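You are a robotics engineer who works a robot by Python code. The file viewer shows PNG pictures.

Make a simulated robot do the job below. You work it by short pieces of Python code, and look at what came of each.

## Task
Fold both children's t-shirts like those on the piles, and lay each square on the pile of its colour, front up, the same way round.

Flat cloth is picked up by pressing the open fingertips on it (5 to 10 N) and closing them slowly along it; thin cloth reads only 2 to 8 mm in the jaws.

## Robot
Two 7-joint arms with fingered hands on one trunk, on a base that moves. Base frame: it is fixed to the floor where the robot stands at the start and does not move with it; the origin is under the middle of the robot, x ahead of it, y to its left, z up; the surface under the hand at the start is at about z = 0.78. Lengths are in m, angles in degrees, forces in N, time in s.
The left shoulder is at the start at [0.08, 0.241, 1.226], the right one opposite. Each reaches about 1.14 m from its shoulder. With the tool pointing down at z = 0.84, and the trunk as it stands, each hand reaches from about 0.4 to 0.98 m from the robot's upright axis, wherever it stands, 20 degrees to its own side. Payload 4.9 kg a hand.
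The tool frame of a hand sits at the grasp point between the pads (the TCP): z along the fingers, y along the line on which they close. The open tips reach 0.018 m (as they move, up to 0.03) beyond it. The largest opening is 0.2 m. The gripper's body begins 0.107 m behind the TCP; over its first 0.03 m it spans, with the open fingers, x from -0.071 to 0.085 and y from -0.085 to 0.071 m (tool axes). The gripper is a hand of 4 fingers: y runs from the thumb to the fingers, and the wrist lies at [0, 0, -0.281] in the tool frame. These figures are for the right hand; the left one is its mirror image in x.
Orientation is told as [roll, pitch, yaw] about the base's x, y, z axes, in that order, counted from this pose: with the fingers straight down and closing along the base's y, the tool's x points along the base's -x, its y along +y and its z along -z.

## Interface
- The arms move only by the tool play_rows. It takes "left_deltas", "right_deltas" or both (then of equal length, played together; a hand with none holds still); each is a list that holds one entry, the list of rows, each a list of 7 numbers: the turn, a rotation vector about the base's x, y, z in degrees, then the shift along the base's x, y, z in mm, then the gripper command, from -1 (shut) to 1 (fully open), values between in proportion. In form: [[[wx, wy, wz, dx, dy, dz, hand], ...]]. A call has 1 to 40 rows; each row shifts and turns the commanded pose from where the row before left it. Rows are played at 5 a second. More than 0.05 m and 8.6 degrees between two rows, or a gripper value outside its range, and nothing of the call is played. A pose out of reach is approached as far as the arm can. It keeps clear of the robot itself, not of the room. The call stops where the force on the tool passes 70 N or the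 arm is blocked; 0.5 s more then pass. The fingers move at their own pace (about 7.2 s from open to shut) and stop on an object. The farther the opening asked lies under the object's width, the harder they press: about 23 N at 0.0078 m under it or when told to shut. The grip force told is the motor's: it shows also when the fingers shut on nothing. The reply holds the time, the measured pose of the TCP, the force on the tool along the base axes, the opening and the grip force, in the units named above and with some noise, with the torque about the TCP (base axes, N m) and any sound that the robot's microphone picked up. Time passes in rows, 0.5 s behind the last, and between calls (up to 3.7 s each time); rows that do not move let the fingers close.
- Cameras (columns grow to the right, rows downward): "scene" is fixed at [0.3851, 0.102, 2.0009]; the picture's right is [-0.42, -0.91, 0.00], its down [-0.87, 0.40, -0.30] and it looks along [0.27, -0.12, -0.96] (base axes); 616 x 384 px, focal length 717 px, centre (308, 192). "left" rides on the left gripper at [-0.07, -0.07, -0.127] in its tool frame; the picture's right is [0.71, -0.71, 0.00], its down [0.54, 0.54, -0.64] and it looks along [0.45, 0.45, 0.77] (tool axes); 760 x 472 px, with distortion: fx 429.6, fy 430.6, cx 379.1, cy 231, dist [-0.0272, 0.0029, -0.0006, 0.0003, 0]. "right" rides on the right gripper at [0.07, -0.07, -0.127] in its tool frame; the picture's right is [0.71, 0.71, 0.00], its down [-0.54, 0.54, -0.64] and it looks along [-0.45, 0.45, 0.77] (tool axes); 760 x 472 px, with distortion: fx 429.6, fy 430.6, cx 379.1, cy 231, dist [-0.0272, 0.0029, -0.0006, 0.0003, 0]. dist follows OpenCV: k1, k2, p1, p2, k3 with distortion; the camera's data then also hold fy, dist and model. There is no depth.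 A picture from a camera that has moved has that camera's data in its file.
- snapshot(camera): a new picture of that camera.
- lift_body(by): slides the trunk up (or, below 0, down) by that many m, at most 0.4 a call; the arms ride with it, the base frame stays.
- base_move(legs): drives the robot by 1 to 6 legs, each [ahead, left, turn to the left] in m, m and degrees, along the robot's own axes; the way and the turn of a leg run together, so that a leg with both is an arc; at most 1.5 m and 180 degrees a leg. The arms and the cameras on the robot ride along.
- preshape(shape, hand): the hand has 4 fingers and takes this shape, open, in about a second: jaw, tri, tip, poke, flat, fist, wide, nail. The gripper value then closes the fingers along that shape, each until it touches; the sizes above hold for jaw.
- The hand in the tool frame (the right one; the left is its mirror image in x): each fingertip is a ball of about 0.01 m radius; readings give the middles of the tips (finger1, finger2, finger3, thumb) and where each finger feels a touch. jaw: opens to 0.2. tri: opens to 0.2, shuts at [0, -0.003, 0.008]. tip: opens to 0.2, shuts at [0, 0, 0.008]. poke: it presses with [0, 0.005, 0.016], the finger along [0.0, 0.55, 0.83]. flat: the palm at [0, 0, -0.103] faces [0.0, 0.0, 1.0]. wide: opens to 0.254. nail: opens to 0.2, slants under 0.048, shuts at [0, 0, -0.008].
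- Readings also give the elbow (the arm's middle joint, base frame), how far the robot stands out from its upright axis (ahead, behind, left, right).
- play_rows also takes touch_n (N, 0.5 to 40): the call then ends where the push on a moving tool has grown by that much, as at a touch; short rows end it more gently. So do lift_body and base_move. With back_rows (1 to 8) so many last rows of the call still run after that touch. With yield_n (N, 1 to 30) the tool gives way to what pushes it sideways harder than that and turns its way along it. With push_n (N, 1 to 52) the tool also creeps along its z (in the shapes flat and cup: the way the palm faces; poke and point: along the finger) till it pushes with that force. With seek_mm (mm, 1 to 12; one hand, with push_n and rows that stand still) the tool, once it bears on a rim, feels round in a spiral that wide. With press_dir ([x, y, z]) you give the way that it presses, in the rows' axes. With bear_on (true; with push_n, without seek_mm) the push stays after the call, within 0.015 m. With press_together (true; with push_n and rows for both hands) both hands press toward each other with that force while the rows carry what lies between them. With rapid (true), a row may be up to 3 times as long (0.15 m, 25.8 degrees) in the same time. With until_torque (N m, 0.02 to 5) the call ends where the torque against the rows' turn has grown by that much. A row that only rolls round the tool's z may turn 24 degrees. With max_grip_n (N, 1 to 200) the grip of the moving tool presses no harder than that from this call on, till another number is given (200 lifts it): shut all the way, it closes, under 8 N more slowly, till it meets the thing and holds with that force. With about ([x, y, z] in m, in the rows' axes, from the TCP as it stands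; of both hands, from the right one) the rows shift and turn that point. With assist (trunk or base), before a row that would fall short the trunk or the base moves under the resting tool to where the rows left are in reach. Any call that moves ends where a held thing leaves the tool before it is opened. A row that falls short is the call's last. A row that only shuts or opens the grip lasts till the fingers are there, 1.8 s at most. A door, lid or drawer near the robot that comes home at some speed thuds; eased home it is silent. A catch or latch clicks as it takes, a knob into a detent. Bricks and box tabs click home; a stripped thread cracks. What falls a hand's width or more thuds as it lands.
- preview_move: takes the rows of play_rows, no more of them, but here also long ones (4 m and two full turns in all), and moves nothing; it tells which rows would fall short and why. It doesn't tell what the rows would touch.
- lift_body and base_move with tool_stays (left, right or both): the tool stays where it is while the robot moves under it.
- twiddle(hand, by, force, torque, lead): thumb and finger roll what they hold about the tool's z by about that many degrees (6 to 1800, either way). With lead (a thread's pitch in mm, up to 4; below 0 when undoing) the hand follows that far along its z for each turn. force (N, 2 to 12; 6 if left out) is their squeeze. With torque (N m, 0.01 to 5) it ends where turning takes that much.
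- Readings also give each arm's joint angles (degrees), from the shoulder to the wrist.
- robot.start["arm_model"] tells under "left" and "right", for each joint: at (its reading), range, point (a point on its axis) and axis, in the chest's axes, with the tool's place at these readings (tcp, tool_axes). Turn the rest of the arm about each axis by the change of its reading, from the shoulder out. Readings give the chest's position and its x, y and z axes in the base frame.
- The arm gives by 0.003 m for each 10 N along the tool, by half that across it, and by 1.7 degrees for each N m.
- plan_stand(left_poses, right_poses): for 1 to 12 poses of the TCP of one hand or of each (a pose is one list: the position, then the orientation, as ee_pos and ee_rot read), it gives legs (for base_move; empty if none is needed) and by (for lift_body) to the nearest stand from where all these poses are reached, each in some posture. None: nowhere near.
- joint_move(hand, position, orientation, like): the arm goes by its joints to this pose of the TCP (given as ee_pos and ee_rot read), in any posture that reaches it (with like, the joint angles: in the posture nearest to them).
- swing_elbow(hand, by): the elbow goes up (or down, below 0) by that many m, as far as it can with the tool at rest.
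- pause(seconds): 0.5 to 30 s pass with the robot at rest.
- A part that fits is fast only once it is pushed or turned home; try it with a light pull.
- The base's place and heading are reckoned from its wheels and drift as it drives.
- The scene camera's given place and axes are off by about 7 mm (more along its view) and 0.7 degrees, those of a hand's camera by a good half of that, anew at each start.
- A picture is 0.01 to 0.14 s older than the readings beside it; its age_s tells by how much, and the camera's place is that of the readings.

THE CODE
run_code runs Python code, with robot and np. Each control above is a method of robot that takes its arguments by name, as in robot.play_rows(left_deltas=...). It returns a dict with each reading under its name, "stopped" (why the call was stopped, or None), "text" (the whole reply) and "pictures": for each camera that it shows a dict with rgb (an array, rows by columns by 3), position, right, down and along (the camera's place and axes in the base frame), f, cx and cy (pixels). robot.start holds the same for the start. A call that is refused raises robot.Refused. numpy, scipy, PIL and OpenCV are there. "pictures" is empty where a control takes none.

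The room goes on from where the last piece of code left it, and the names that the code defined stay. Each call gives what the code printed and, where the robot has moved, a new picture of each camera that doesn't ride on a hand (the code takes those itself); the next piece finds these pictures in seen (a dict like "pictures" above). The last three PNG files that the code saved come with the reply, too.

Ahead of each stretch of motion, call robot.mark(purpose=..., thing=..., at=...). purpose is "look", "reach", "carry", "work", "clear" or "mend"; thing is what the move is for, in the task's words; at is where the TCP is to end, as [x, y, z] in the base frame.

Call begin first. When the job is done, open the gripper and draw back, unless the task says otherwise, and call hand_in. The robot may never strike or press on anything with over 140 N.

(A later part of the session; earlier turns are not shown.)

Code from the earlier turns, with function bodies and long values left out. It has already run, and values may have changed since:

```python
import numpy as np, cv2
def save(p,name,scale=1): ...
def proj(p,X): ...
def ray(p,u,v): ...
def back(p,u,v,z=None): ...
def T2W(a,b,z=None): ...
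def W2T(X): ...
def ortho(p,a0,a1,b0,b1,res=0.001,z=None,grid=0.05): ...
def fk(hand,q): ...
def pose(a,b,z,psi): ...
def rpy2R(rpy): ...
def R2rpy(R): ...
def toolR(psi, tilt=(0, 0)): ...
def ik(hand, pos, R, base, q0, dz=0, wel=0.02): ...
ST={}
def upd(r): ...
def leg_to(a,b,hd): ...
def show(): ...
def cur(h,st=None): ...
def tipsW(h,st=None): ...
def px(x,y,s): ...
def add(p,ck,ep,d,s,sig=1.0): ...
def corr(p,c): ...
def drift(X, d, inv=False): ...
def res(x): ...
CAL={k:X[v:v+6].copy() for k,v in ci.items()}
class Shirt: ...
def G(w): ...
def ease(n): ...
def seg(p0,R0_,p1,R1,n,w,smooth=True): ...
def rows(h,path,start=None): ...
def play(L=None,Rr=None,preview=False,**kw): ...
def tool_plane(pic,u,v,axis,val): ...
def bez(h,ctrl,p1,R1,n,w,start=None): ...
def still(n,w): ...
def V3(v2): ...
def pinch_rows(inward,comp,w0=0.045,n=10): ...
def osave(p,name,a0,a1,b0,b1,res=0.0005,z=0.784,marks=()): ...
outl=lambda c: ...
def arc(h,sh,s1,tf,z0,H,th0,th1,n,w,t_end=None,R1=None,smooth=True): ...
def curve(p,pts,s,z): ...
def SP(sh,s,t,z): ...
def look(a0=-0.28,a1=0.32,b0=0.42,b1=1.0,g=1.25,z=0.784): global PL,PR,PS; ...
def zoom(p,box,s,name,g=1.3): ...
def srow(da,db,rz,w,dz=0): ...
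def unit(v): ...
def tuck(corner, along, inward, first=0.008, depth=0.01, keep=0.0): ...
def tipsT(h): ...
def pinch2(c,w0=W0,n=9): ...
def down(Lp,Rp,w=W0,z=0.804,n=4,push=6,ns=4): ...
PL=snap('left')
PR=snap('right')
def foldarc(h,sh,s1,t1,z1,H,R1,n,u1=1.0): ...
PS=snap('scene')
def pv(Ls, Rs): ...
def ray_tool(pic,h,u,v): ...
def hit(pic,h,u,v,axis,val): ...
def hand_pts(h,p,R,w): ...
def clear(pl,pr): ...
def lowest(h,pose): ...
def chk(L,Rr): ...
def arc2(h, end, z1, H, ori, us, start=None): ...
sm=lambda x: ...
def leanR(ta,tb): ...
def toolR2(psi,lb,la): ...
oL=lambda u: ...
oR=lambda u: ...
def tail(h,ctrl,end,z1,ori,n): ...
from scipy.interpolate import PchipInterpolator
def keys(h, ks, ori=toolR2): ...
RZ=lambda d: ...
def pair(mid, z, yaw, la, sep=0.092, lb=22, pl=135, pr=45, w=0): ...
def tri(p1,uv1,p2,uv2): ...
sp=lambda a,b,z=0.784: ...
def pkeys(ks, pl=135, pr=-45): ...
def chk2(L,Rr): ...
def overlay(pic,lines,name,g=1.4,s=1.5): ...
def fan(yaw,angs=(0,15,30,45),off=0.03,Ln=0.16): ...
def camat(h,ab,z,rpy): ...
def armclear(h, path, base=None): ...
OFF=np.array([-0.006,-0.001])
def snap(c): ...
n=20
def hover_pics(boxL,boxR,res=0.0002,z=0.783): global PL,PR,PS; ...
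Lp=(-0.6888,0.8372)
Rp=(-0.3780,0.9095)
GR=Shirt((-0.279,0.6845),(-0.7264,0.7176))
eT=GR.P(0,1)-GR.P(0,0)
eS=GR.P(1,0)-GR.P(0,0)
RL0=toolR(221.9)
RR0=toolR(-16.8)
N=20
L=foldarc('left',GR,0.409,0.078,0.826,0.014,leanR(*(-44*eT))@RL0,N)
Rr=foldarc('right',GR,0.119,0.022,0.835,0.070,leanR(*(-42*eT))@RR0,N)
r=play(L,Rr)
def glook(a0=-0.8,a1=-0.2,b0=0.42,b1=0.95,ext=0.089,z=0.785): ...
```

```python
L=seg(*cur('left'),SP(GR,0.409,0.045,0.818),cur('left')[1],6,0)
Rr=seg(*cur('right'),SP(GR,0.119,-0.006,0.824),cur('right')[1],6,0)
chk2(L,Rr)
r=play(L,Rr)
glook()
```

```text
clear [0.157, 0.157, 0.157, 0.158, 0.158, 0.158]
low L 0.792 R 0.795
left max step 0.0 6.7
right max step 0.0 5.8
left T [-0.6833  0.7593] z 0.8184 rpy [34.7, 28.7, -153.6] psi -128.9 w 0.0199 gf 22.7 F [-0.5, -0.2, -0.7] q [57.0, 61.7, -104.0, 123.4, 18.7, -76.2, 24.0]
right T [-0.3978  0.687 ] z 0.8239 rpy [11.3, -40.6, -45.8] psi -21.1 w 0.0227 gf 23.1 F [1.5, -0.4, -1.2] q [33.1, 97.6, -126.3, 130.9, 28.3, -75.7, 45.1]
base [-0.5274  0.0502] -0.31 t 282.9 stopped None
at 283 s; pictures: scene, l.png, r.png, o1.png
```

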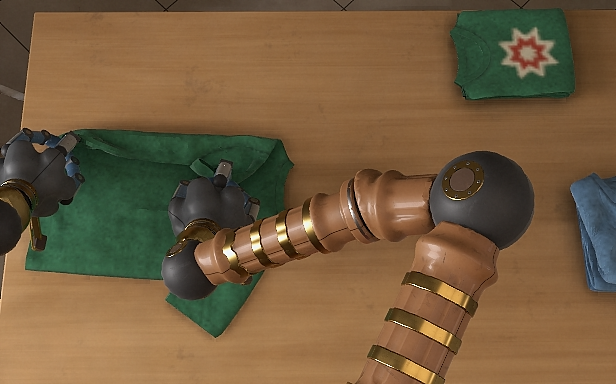

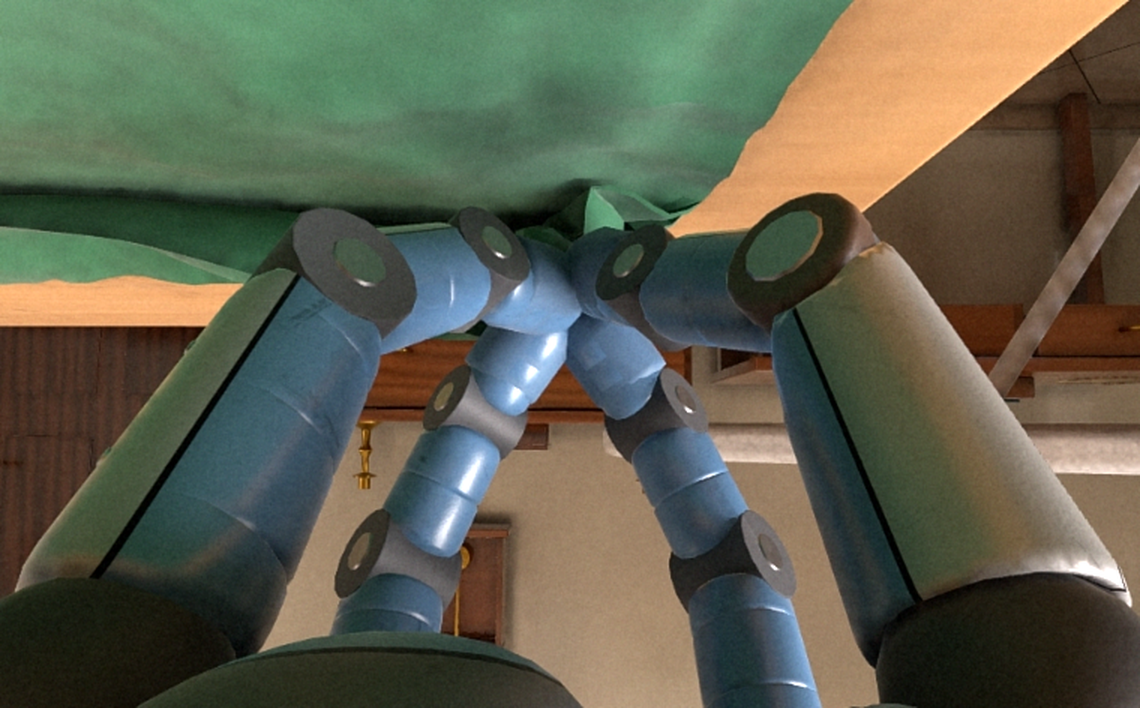

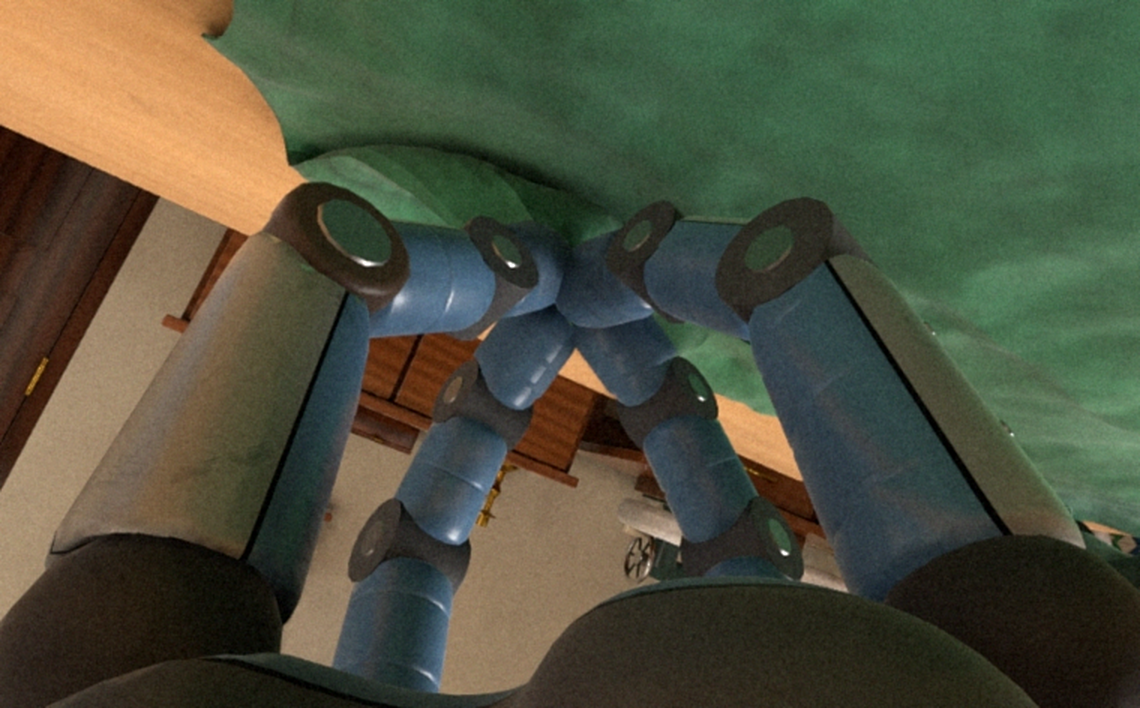

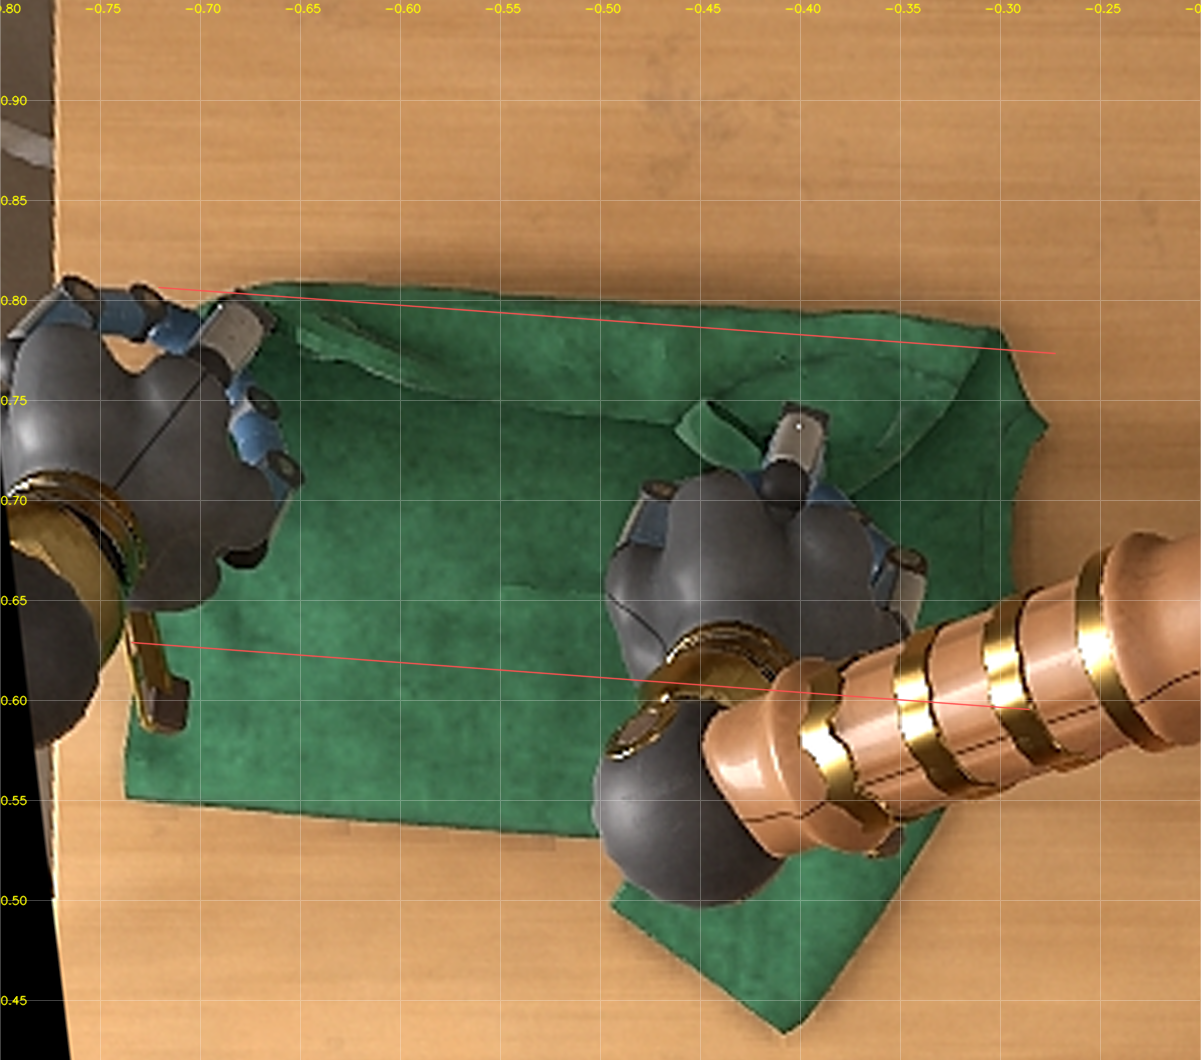

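```python
def skeys(sh,R0_,ks):
    # ks: (row, s, t, z, lean toward +t, lean toward +s, yaw, w)
    ks=np.array(ks,float); f=PchipInterpolator(ks[:,0],ks[:,1:],axis=0); eT=sh.P(0,1)-sh.P(0,0); eS=sh.P(1,0)-sh.P(0,0)
    return [(SP(sh,s,t,z),leanR(*(lt*eT+ls*eS))@RZ(yw)@R0_,w) for s,t,z,lt,ls,yw,w in f(np.arange(1,int(ks[-1,0])+1))]
L=skeys(GR,RL0,[(0,0.409,0.045,0.818,-44,0,0,0),(2,0.409,0.044,0.818,-44,0,0,0),(3,0.409,0.044,0.819,-43,0,0,0.035),(6,0.409,0.046,0.822,-32,0,0,0.044),(9,0.412,0.044,0.818,-14,0,0,0.044),(12,0.428,0.022,0.812,-5,0,0,0.044),(16,0.456,-0.014,0.809,0,0,0,0.044),(20,0.45,-0.045,0.865,0,0,0,0.047)])
Rr=skeys(GR,RR0,[(0,0.119,-0.006,0.824,-42,0,0,0),(2,0.119,-0.016,0.822,-42,0,0,0),(3,0.119,-0.017,0.822,-41,0,0,0.035),(6,0.120,-0.016,0.823,-30,0,0,0.044),(9,0.121,-0.018,0.818,-14,0,0,0.044),(12,0.118,-0.048,0.812,-5,0,0,0.044),(16,0.108,-0.100,0.809,0,0,0,0.044),(20,0.112,-0.135,0.865,0,0,0,0.047)])
chk2(L,Rr); print([round(lowest('left',x),3) for x in L])
r=play(L,Rr,preview=True)
assert 'every row is in reach' in r['text']
r=play(L[:2],Rr[:2])
robot.mark(purpose='clear',thing='green t-shirt, far sleeve and hem corner',at=[float(x) for x in Rr[-1][0]])
r=play(L[2:],Rr[2:])
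glook()
```

```text
clear [0.158, 0.158, 0.151, 0.148, 0.146, 0.145, 0.144, 0.143, 0.144, 0.148, 0.155, 0.163, 0.173, 0.186, 0.197, 0.202, 0.202, 0.2, 0.197, 0.191]
low L 0.79 R 0.788
left max step 6.8 22.3
right max step 5.9 22.1
[np.float64(0.794), np.float64(0.794), np.float64(0.79), np.float64(0.79), np.float64(0.791), np.float64(0.793), np.float64(0.794), np.float64(0.795), np.float64(0.795), np.float64(0.794), np.float64(0.793), np.float64(0.792), np.float64(0.792), np.float64(0.791), np.float64(0.791), np.float64(0.791), np.float64(0.796), np.float64(0.808), np.float64(0.826), np.float64(0.847)]
every row is in reach
left fingertips at the last pose, as now bent (base frame): [[0.91, 0.383, 0.863], [0.92, 0.374, 0.861], [0.929, 0.386, 0.861], [0.913, 0.396, 0.859]]
right fingertips at the last pose, as now bent (base frame): [[0.668, 0.134, 0.864], [0.68, 0.14, 0.862], [0.683, 0.122, 0.862], [0.665, 0.12, 0.861]]
left T [-0.6838  0.7593] z 0.8178 rpy [34.7, 28.7, -153.6] psi -128.9 w 0.0199 gf 23.5 F [-1.2, -0.5, -0.9] q [57.1, 61.7, -104.0, 123.3, 18.7, -76.2, 24.0]
right T [-0.3984  0.6779] z 0.8214 rpy [10.6, -40.7, -45.4] psi -20.7 w 0.0227 gf 23.4 F [2.8, -0.9, 0.6] q [32.7, 97.1, -126.7, 131.8, 28.0, -77.2, 45.5]
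base [-0.5274  0.0502] -0.31 t 283.9 stopped None
left T [-0.7317  0.6725] z 0.8642 rpy [0.4, 0.2, -162.7] psi -138.0 w 0.0465 gf 0.2 F [-2.5, -0.5, -0.4] q [51.2, 71.9, -87.7, 113.6, 73.6, -98.7, 12.8]
right T [-0.4006  0.5581] z 0.8654 rpy [0.1, -0.2, -41.7] psi -17.0 w 0.0459 gf 0.1 F [2.3, 2.3, 0.0] q [38.2, 108.6, -114.4, 129.1, 89.4, -59.6, 14.0]
base [-0.5274  0.0502] -0.31 t 288.1 stopped None
at 288 s; pictures: scene, l.png, r.png, o1.png
```

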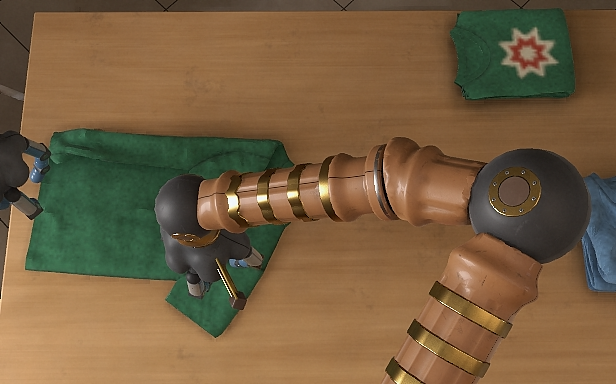

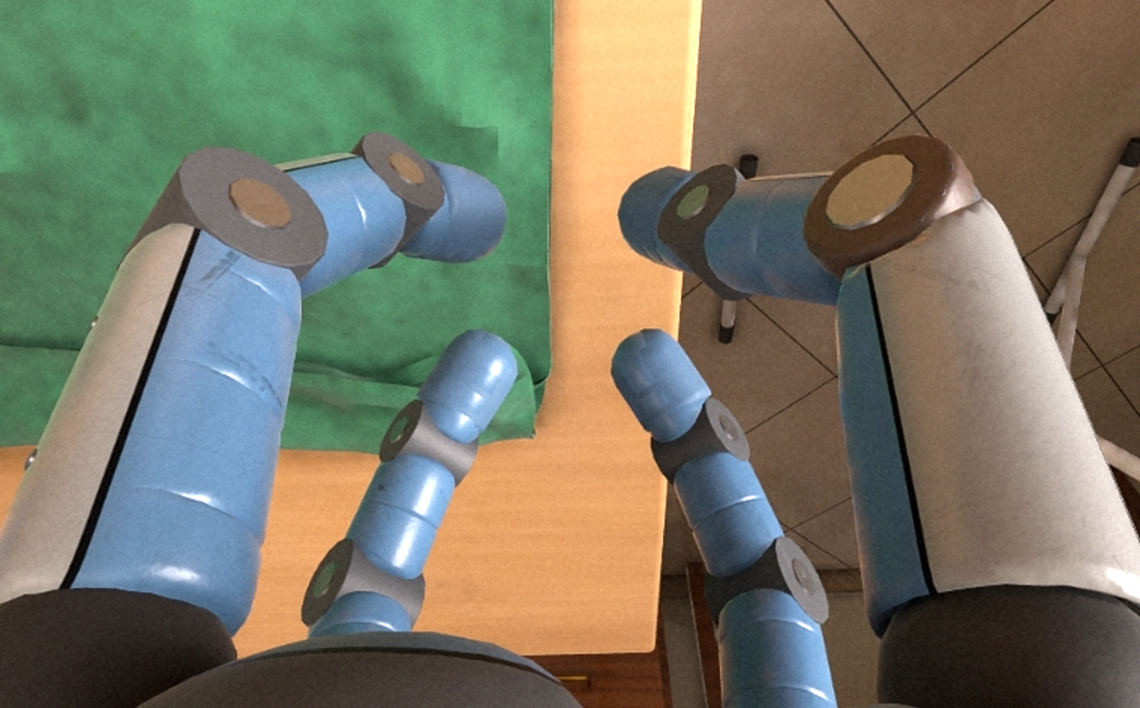

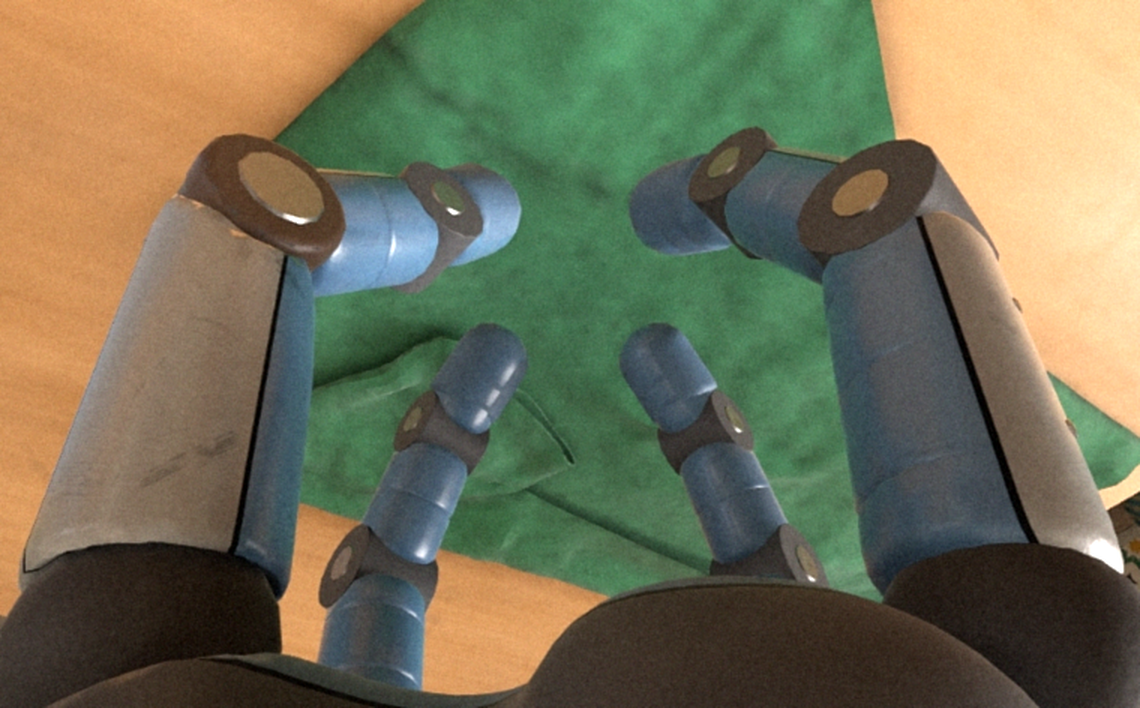

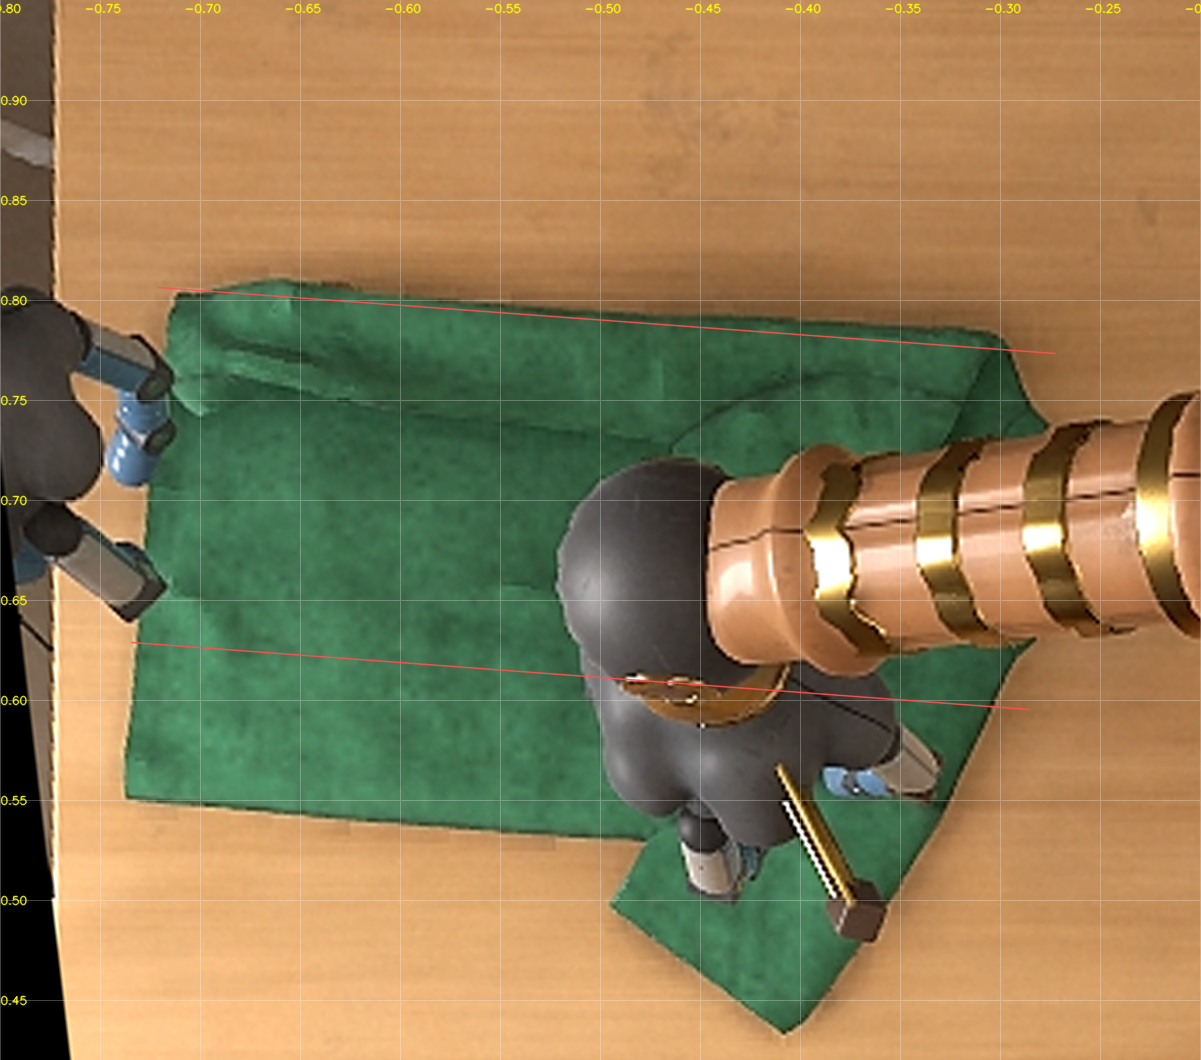

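```python
Lp=(-0.7103,0.576); Rp=(-0.414,0.471)
n=16
L=bez('left',[T2W(-0.72,0.60,0.88),T2W(*Lp,0.86)],T2W(*Lp,0.815),toolR(131),n,0.047)
Rr=bez('right',[T2W(-0.41,0.49,0.875),T2W(*Rp,0.855)],T2W(*Rp,0.815),toolR(10),n,0.047)
chk(L,Rr)
r=play(L,Rr,preview=True)
assert 'every row is in reach' in r['text']
robot.mark(purpose='reach',thing='green t-shirt, near sleeve and near hem corner',at=[float(x) for x in T2W(*Rp,0.80)])
r=play(L,Rr); print(W2T(ST['left_elbow']),W2T(ST['right_elbow']))
hover_pics(Lp,Rp)
q=dict(PS); q['rgb']=np.clip(PS['rgb']*1.3,0,255)
osave(q,'o1.png',-0.8,-0.2,0.42,0.9,z=0.785,marks=[np.array([GR.P(0,t),GR.P(0.45,t)]) for t in (0.089,-0.089)])
```

```text
clear [0.192, 0.193, 0.195, 0.192, 0.182, 0.174, 0.167, 0.161, 0.158, 0.157, 0.157, 0.16, 0.163, 0.163, 0.162, 0.162]
low L 0.797 R 0.797
left max step 8.3 11.0
right max step 2.5 10.0
every row is in reach
left fingertips at the last pose, as now bent (base frame): [[0.811, 0.436, 0.807], [0.788, 0.395, 0.807], [0.829, 0.373, 0.807], [0.851, 0.414, 0.807]]
right fingertips at the last pose, as now bent (base frame): [[0.568, 0.188, 0.807], [0.609, 0.212, 0.807], [0.632, 0.171, 0.807], [0.592, 0.148, 0.807]]
left T [-0.7097  0.5757] z 0.8159 rpy [0.0, -0.2, 106.2] psi 130.9 w 0.0465 gf 0.0 F [-0.2, -0.1, 0.4] q [54.6, 75.4, -100.8, 126.3, 71.8, -90.3, -65.8]
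right T [-0.4143  0.4702] z 0.8152 rpy [0.1, 0.1, -14.8] psi 9.9 w 0.0459 gf 0.2 F [2.5, 0.1, -0.4] q [35.6, 101.6, -119.4, 138.4, 75.1, -62.0, 3.4]
base [-0.5274  0.0502] -0.31 t 291.9 stopped None
[-1.0925  0.4157] [-0.0545  0.5087]
tips L [[-0.7355, 0.5543], [-0.6881, 0.5509], [-0.6845, 0.5974], [-0.7316, 0.6008]] R [[-0.4086, 0.438], [-0.447, 0.4651], [-0.4202, 0.5028], [-0.381, 0.4763]]
at 292 s; pictures: scene, l.png, r.png, o1.png
```

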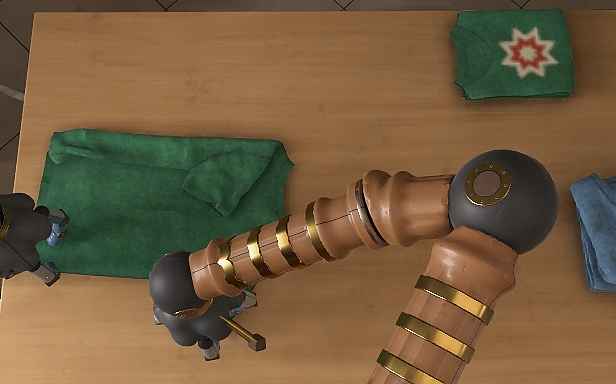

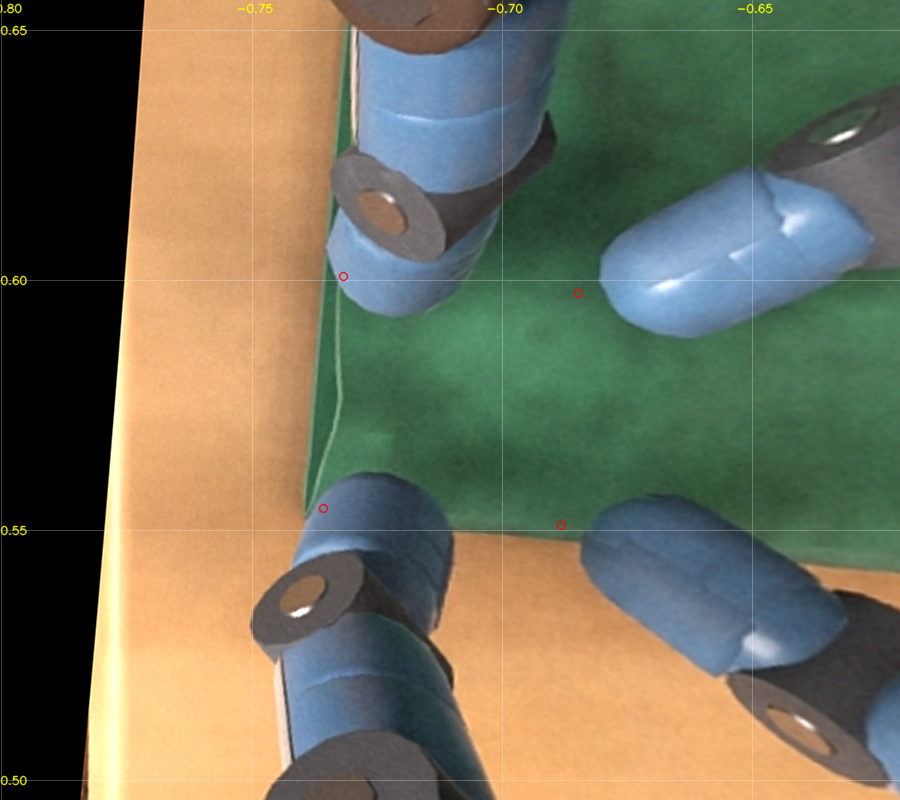

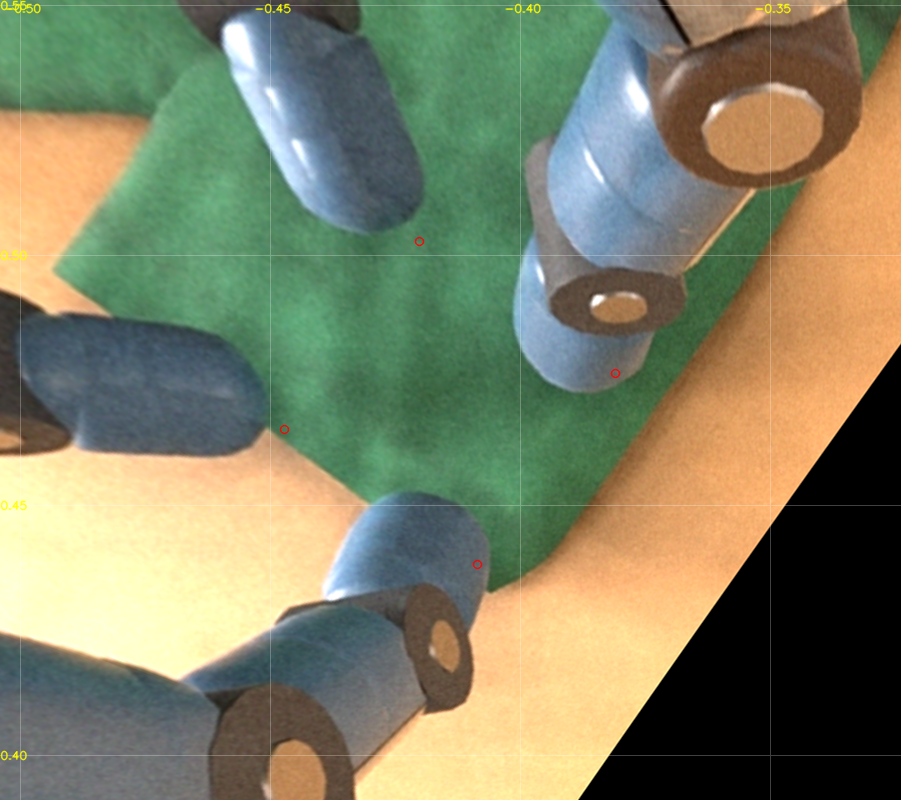

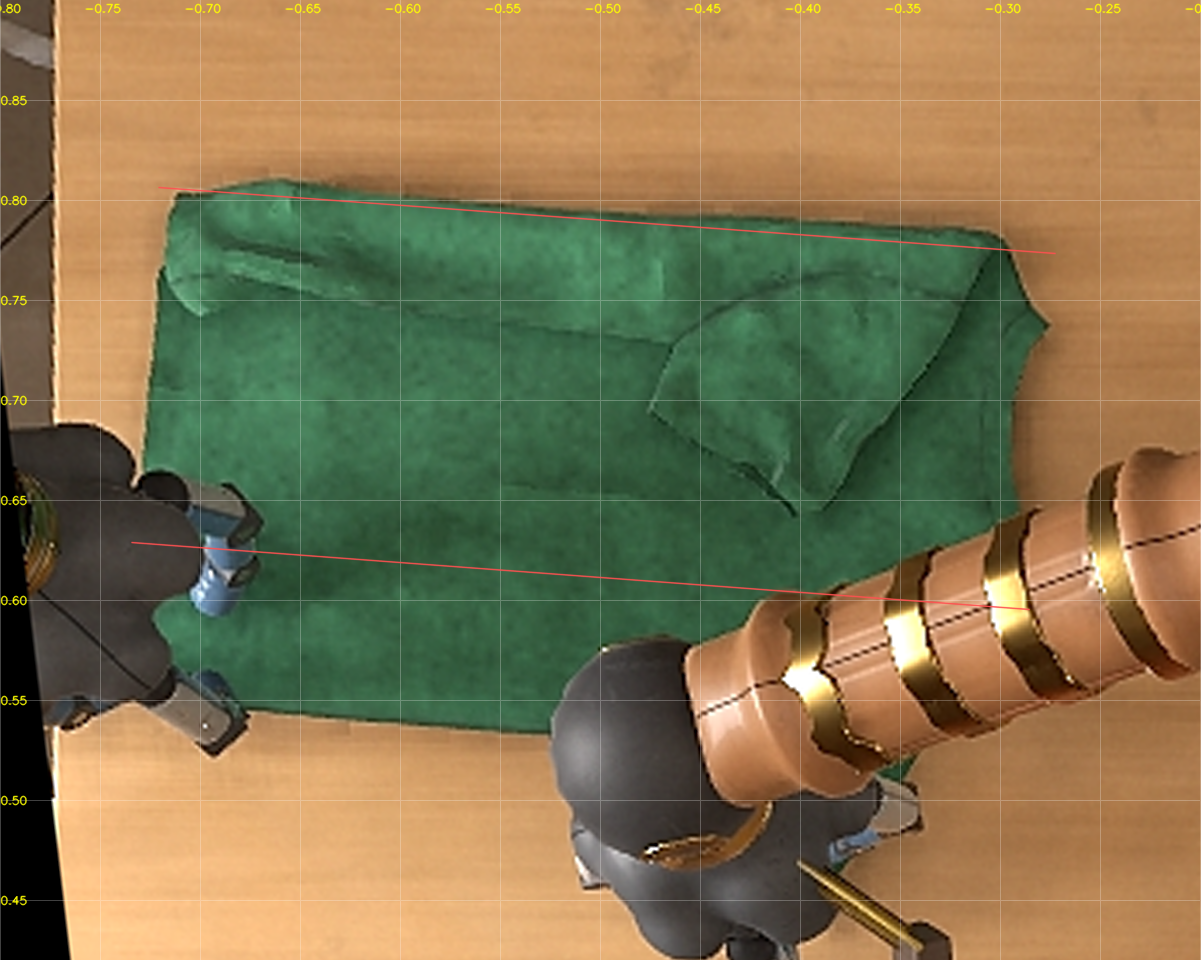

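```python
Lp=(-0.7100,0.5760); Rp=(-0.4085,0.4670)
down(Lp,Rp,w=0.048,z=0.805,n=3)
r=upd(robot.play_rows(left_deltas=[still(4,0.048)+pinch2((0.0115,0.0105),0.048,9)],right_deltas=[still(4,0.048)+pinch2((-0.003,0.015),0.048,9)],push_n=7)); show()
print(ST['left_fingertips'],ST['right_fingertips'])
glook()
for h in ('left','right'): print(GR.st(W2T(cur(h)[0])))
```

```text
left T [-0.7104  0.576 ] z 0.8049 rpy [0.0, -0.2, 106.2] psi 130.9 w 0.0482 gf 0.0 F [-2.2, -0.2, 1.2] q [54.8, 74.8, -101.9, 125.8, 70.6, -89.6, -66.2]
right T [-0.4084  0.4675] z 0.8054 rpy [0.1, 0.1, -14.8] psi 9.9 w 0.047 gf 0.1 F [2.3, 0.0, 0.1] q [36.2, 100.7, -120.7, 138.5, 73.2, -61.8, 3.6]
base [-0.5274  0.0502] -0.31 t 292.8 stopped None
left T [-0.6994  0.5856] z 0.7957 rpy [-0.2, -0.2, 106.2] psi 130.9 w 0.028 gf 23.0 F [-2.4, 4.8, 7.5] q [52.7, 74.0, -102.1, 123.5, 69.8, -89.3, -66.2]
right T [-0.4123  0.4814] z 0.7945 rpy [0.0, 0.1, -14.8] psi 9.9 w 0.0258 gf 23.6 F [0.8, 0.6, 9.4] q [35.4, 99.5, -121.3, 135.7, 73.4, -61.6, 1.8]
base [-0.5274  0.0502] -0.31 t 296.7 stopped None
[[-0.0109, 0.0006, 0.0012], [0.0002, 0.0106, 0.0014], [0.0073, -0.0021, -0.0009], [-0.0006, -0.0134, 0.0032]] [[0.011, -0.0025, 0.002], [-0.0016, 0.0099, 0.0023], [-0.0088, -0.0012, 0.0], [0.0004, -0.0123, 0.0016]]
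[ 0.412  -0.1297]
[ 0.1179 -0.2124]
at 297 s; pictures: scene, l.png, r.png, o1.png
```

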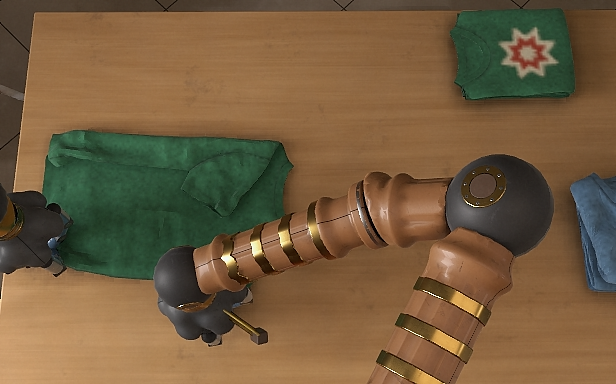

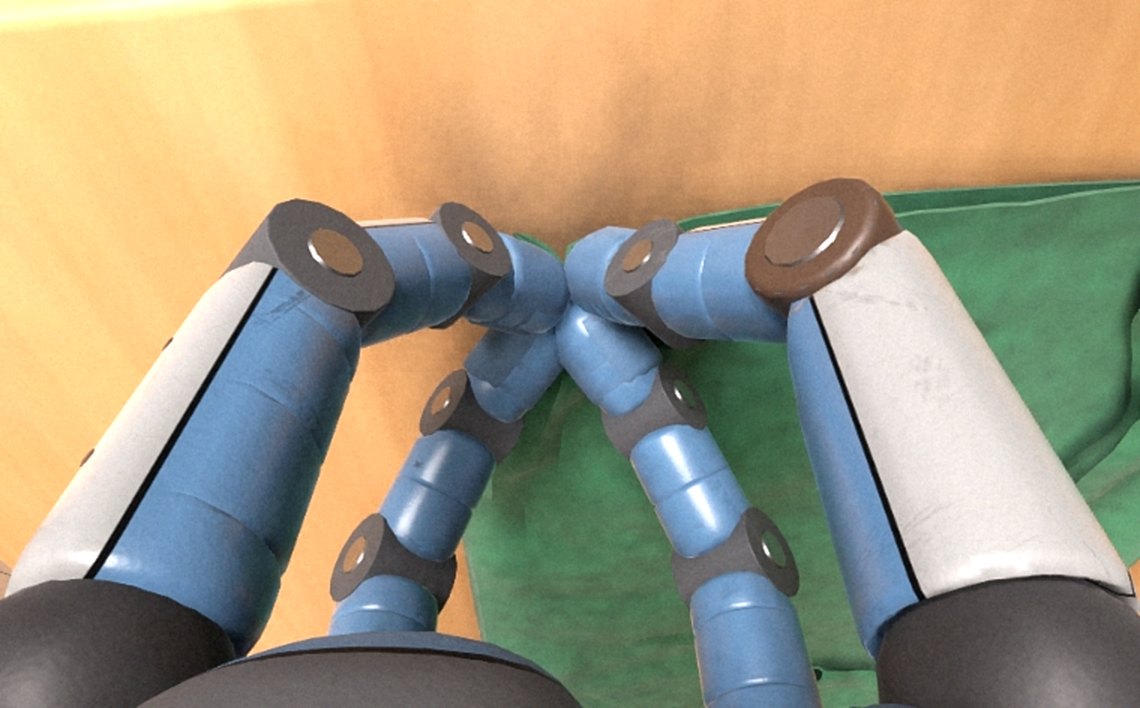

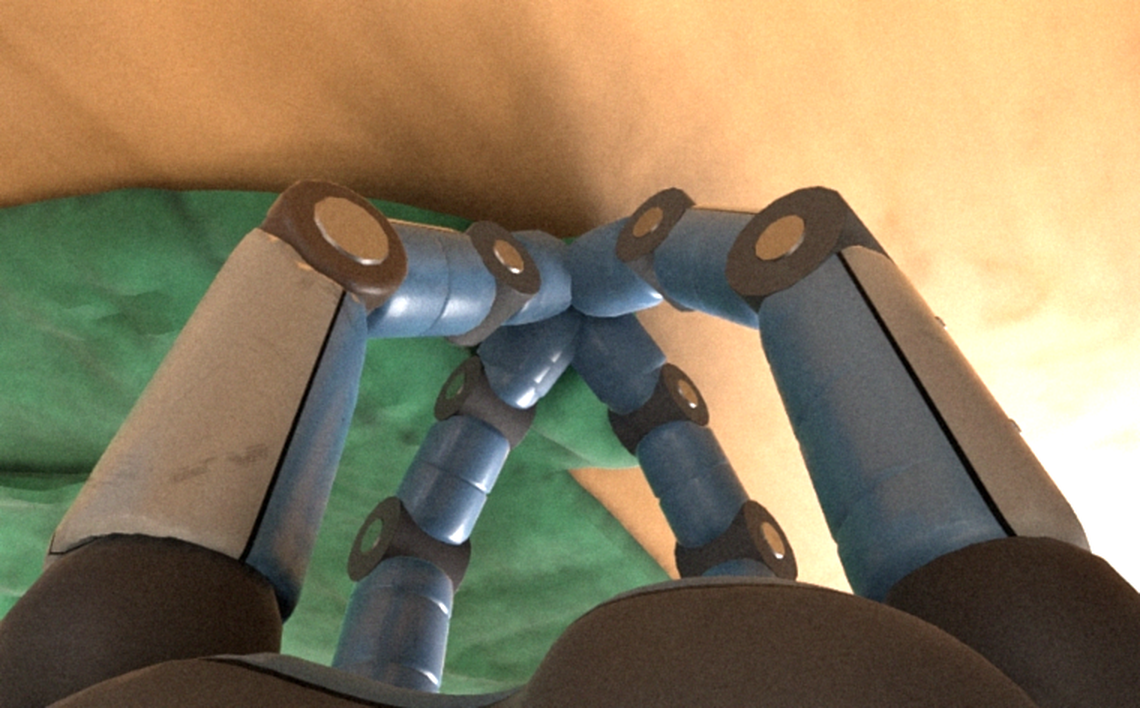

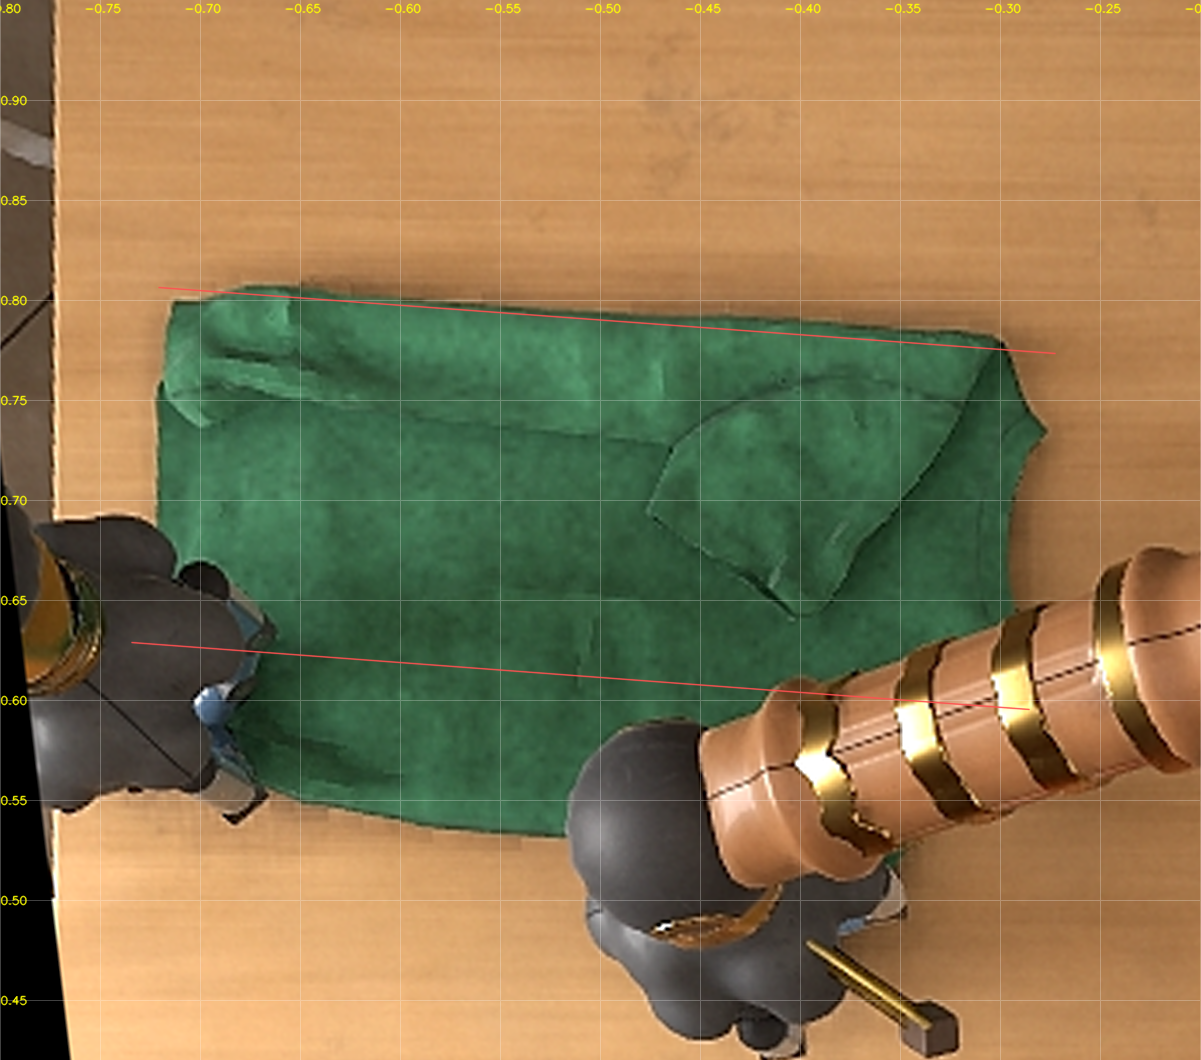

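```python
GR=Shirt((-0.280,0.682),(-0.7274,0.714))
eT=GR.P(0,1)-GR.P(0,0); eS=GR.P(1,0)-GR.P(0,0)
RL0=toolR(130.9); RR0=toolR(9.9)
N=20
for ln in (42,36,30):
    L=foldarc('left',GR,0.411,-0.050,0.820,0.020,leanR(*(ln*eT))@RL0,N)
    Rr=foldarc('right',GR,0.118,-0.004,0.830,0.072,leanR(*(ln*eT))@RR0,N)
    L2=L+[(SP(GR,0.411,-0.025,0.818),L[-1][1],0)]; R2=Rr+[(SP(GR,0.118,0.02,0.824),Rr[-1][1],0)]
    r=play(L2,R2,preview=True)
    if 'every row is in reach' in r['text']: break
print(ln); chk2(L,Rr); print([round(float(np.linalg.norm(a[0]-b[0])),3) for a,b in zip(L,Rr)],np.linalg.norm(cur('left')[0]-cur('right')[0]))
assert 'every row is in reach' in r['text']
robot.mark(purpose='work',thing='green t-shirt, fold the near side in',at=[float(x) for x in Rr[-1][0]])
r=play(L,Rr)
glook()
```

```text
every row is in reach
left fingertips at the last pose, as now bent (base frame): [[0.91, 0.351, 0.82], [0.903, 0.337, 0.819], [0.916, 0.335, 0.811], [0.922, 0.347, 0.806]]
right fingertips at the last pose, as now bent (base frame): [[0.802, 0.063, 0.826], [0.816, 0.073, 0.82], [0.819, 0.06, 0.815], [0.807, 0.052, 0.817]]
42
clear [0.168, 0.168, 0.167, 0.167, 0.166, 0.165, 0.164, 0.163, 0.163, 0.162, 0.162, 0.162, 0.161, 0.16, 0.16, 0.16, 0.16, 0.16, 0.161, 0.161]
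low L 0.779 R 0.783
left max step 2.6 7.9
right max step 2.6 20.6
[0.305, 0.305, 0.305, 0.304, 0.304, 0.303, 0.302, 0.301, 0.3, 0.299, 0.299, 0.298, 0.298, 0.298, 0.298, 0.297, 0.297, 0.297, 0.297, 0.297] 0.3054789027085177
left T [-0.693   0.6617] z 0.8172 rpy [32.6, -28.2, 97.9] psi 122.6 w 0.0221 gf 22.9 F [-2.1, 0.8, -0.3] q [27.8, 82.2, -106.2, 72.2, 114.8, -104.0, -93.8]
right T [-0.3983  0.6878] z 0.8271 rpy [12.4, 40.2, -10.3] psi 14.4 w 0.0246 gf 22.9 F [2.3, 0.1, 0.2] q [21.9, 86.7, -112.2, 65.5, 125.8, -98.2, -60.6]
base [-0.5274  0.0502] -0.31 t 301.2 stopped None
at 302 s; pictures: scene, l.png, r.png, o1.png
```

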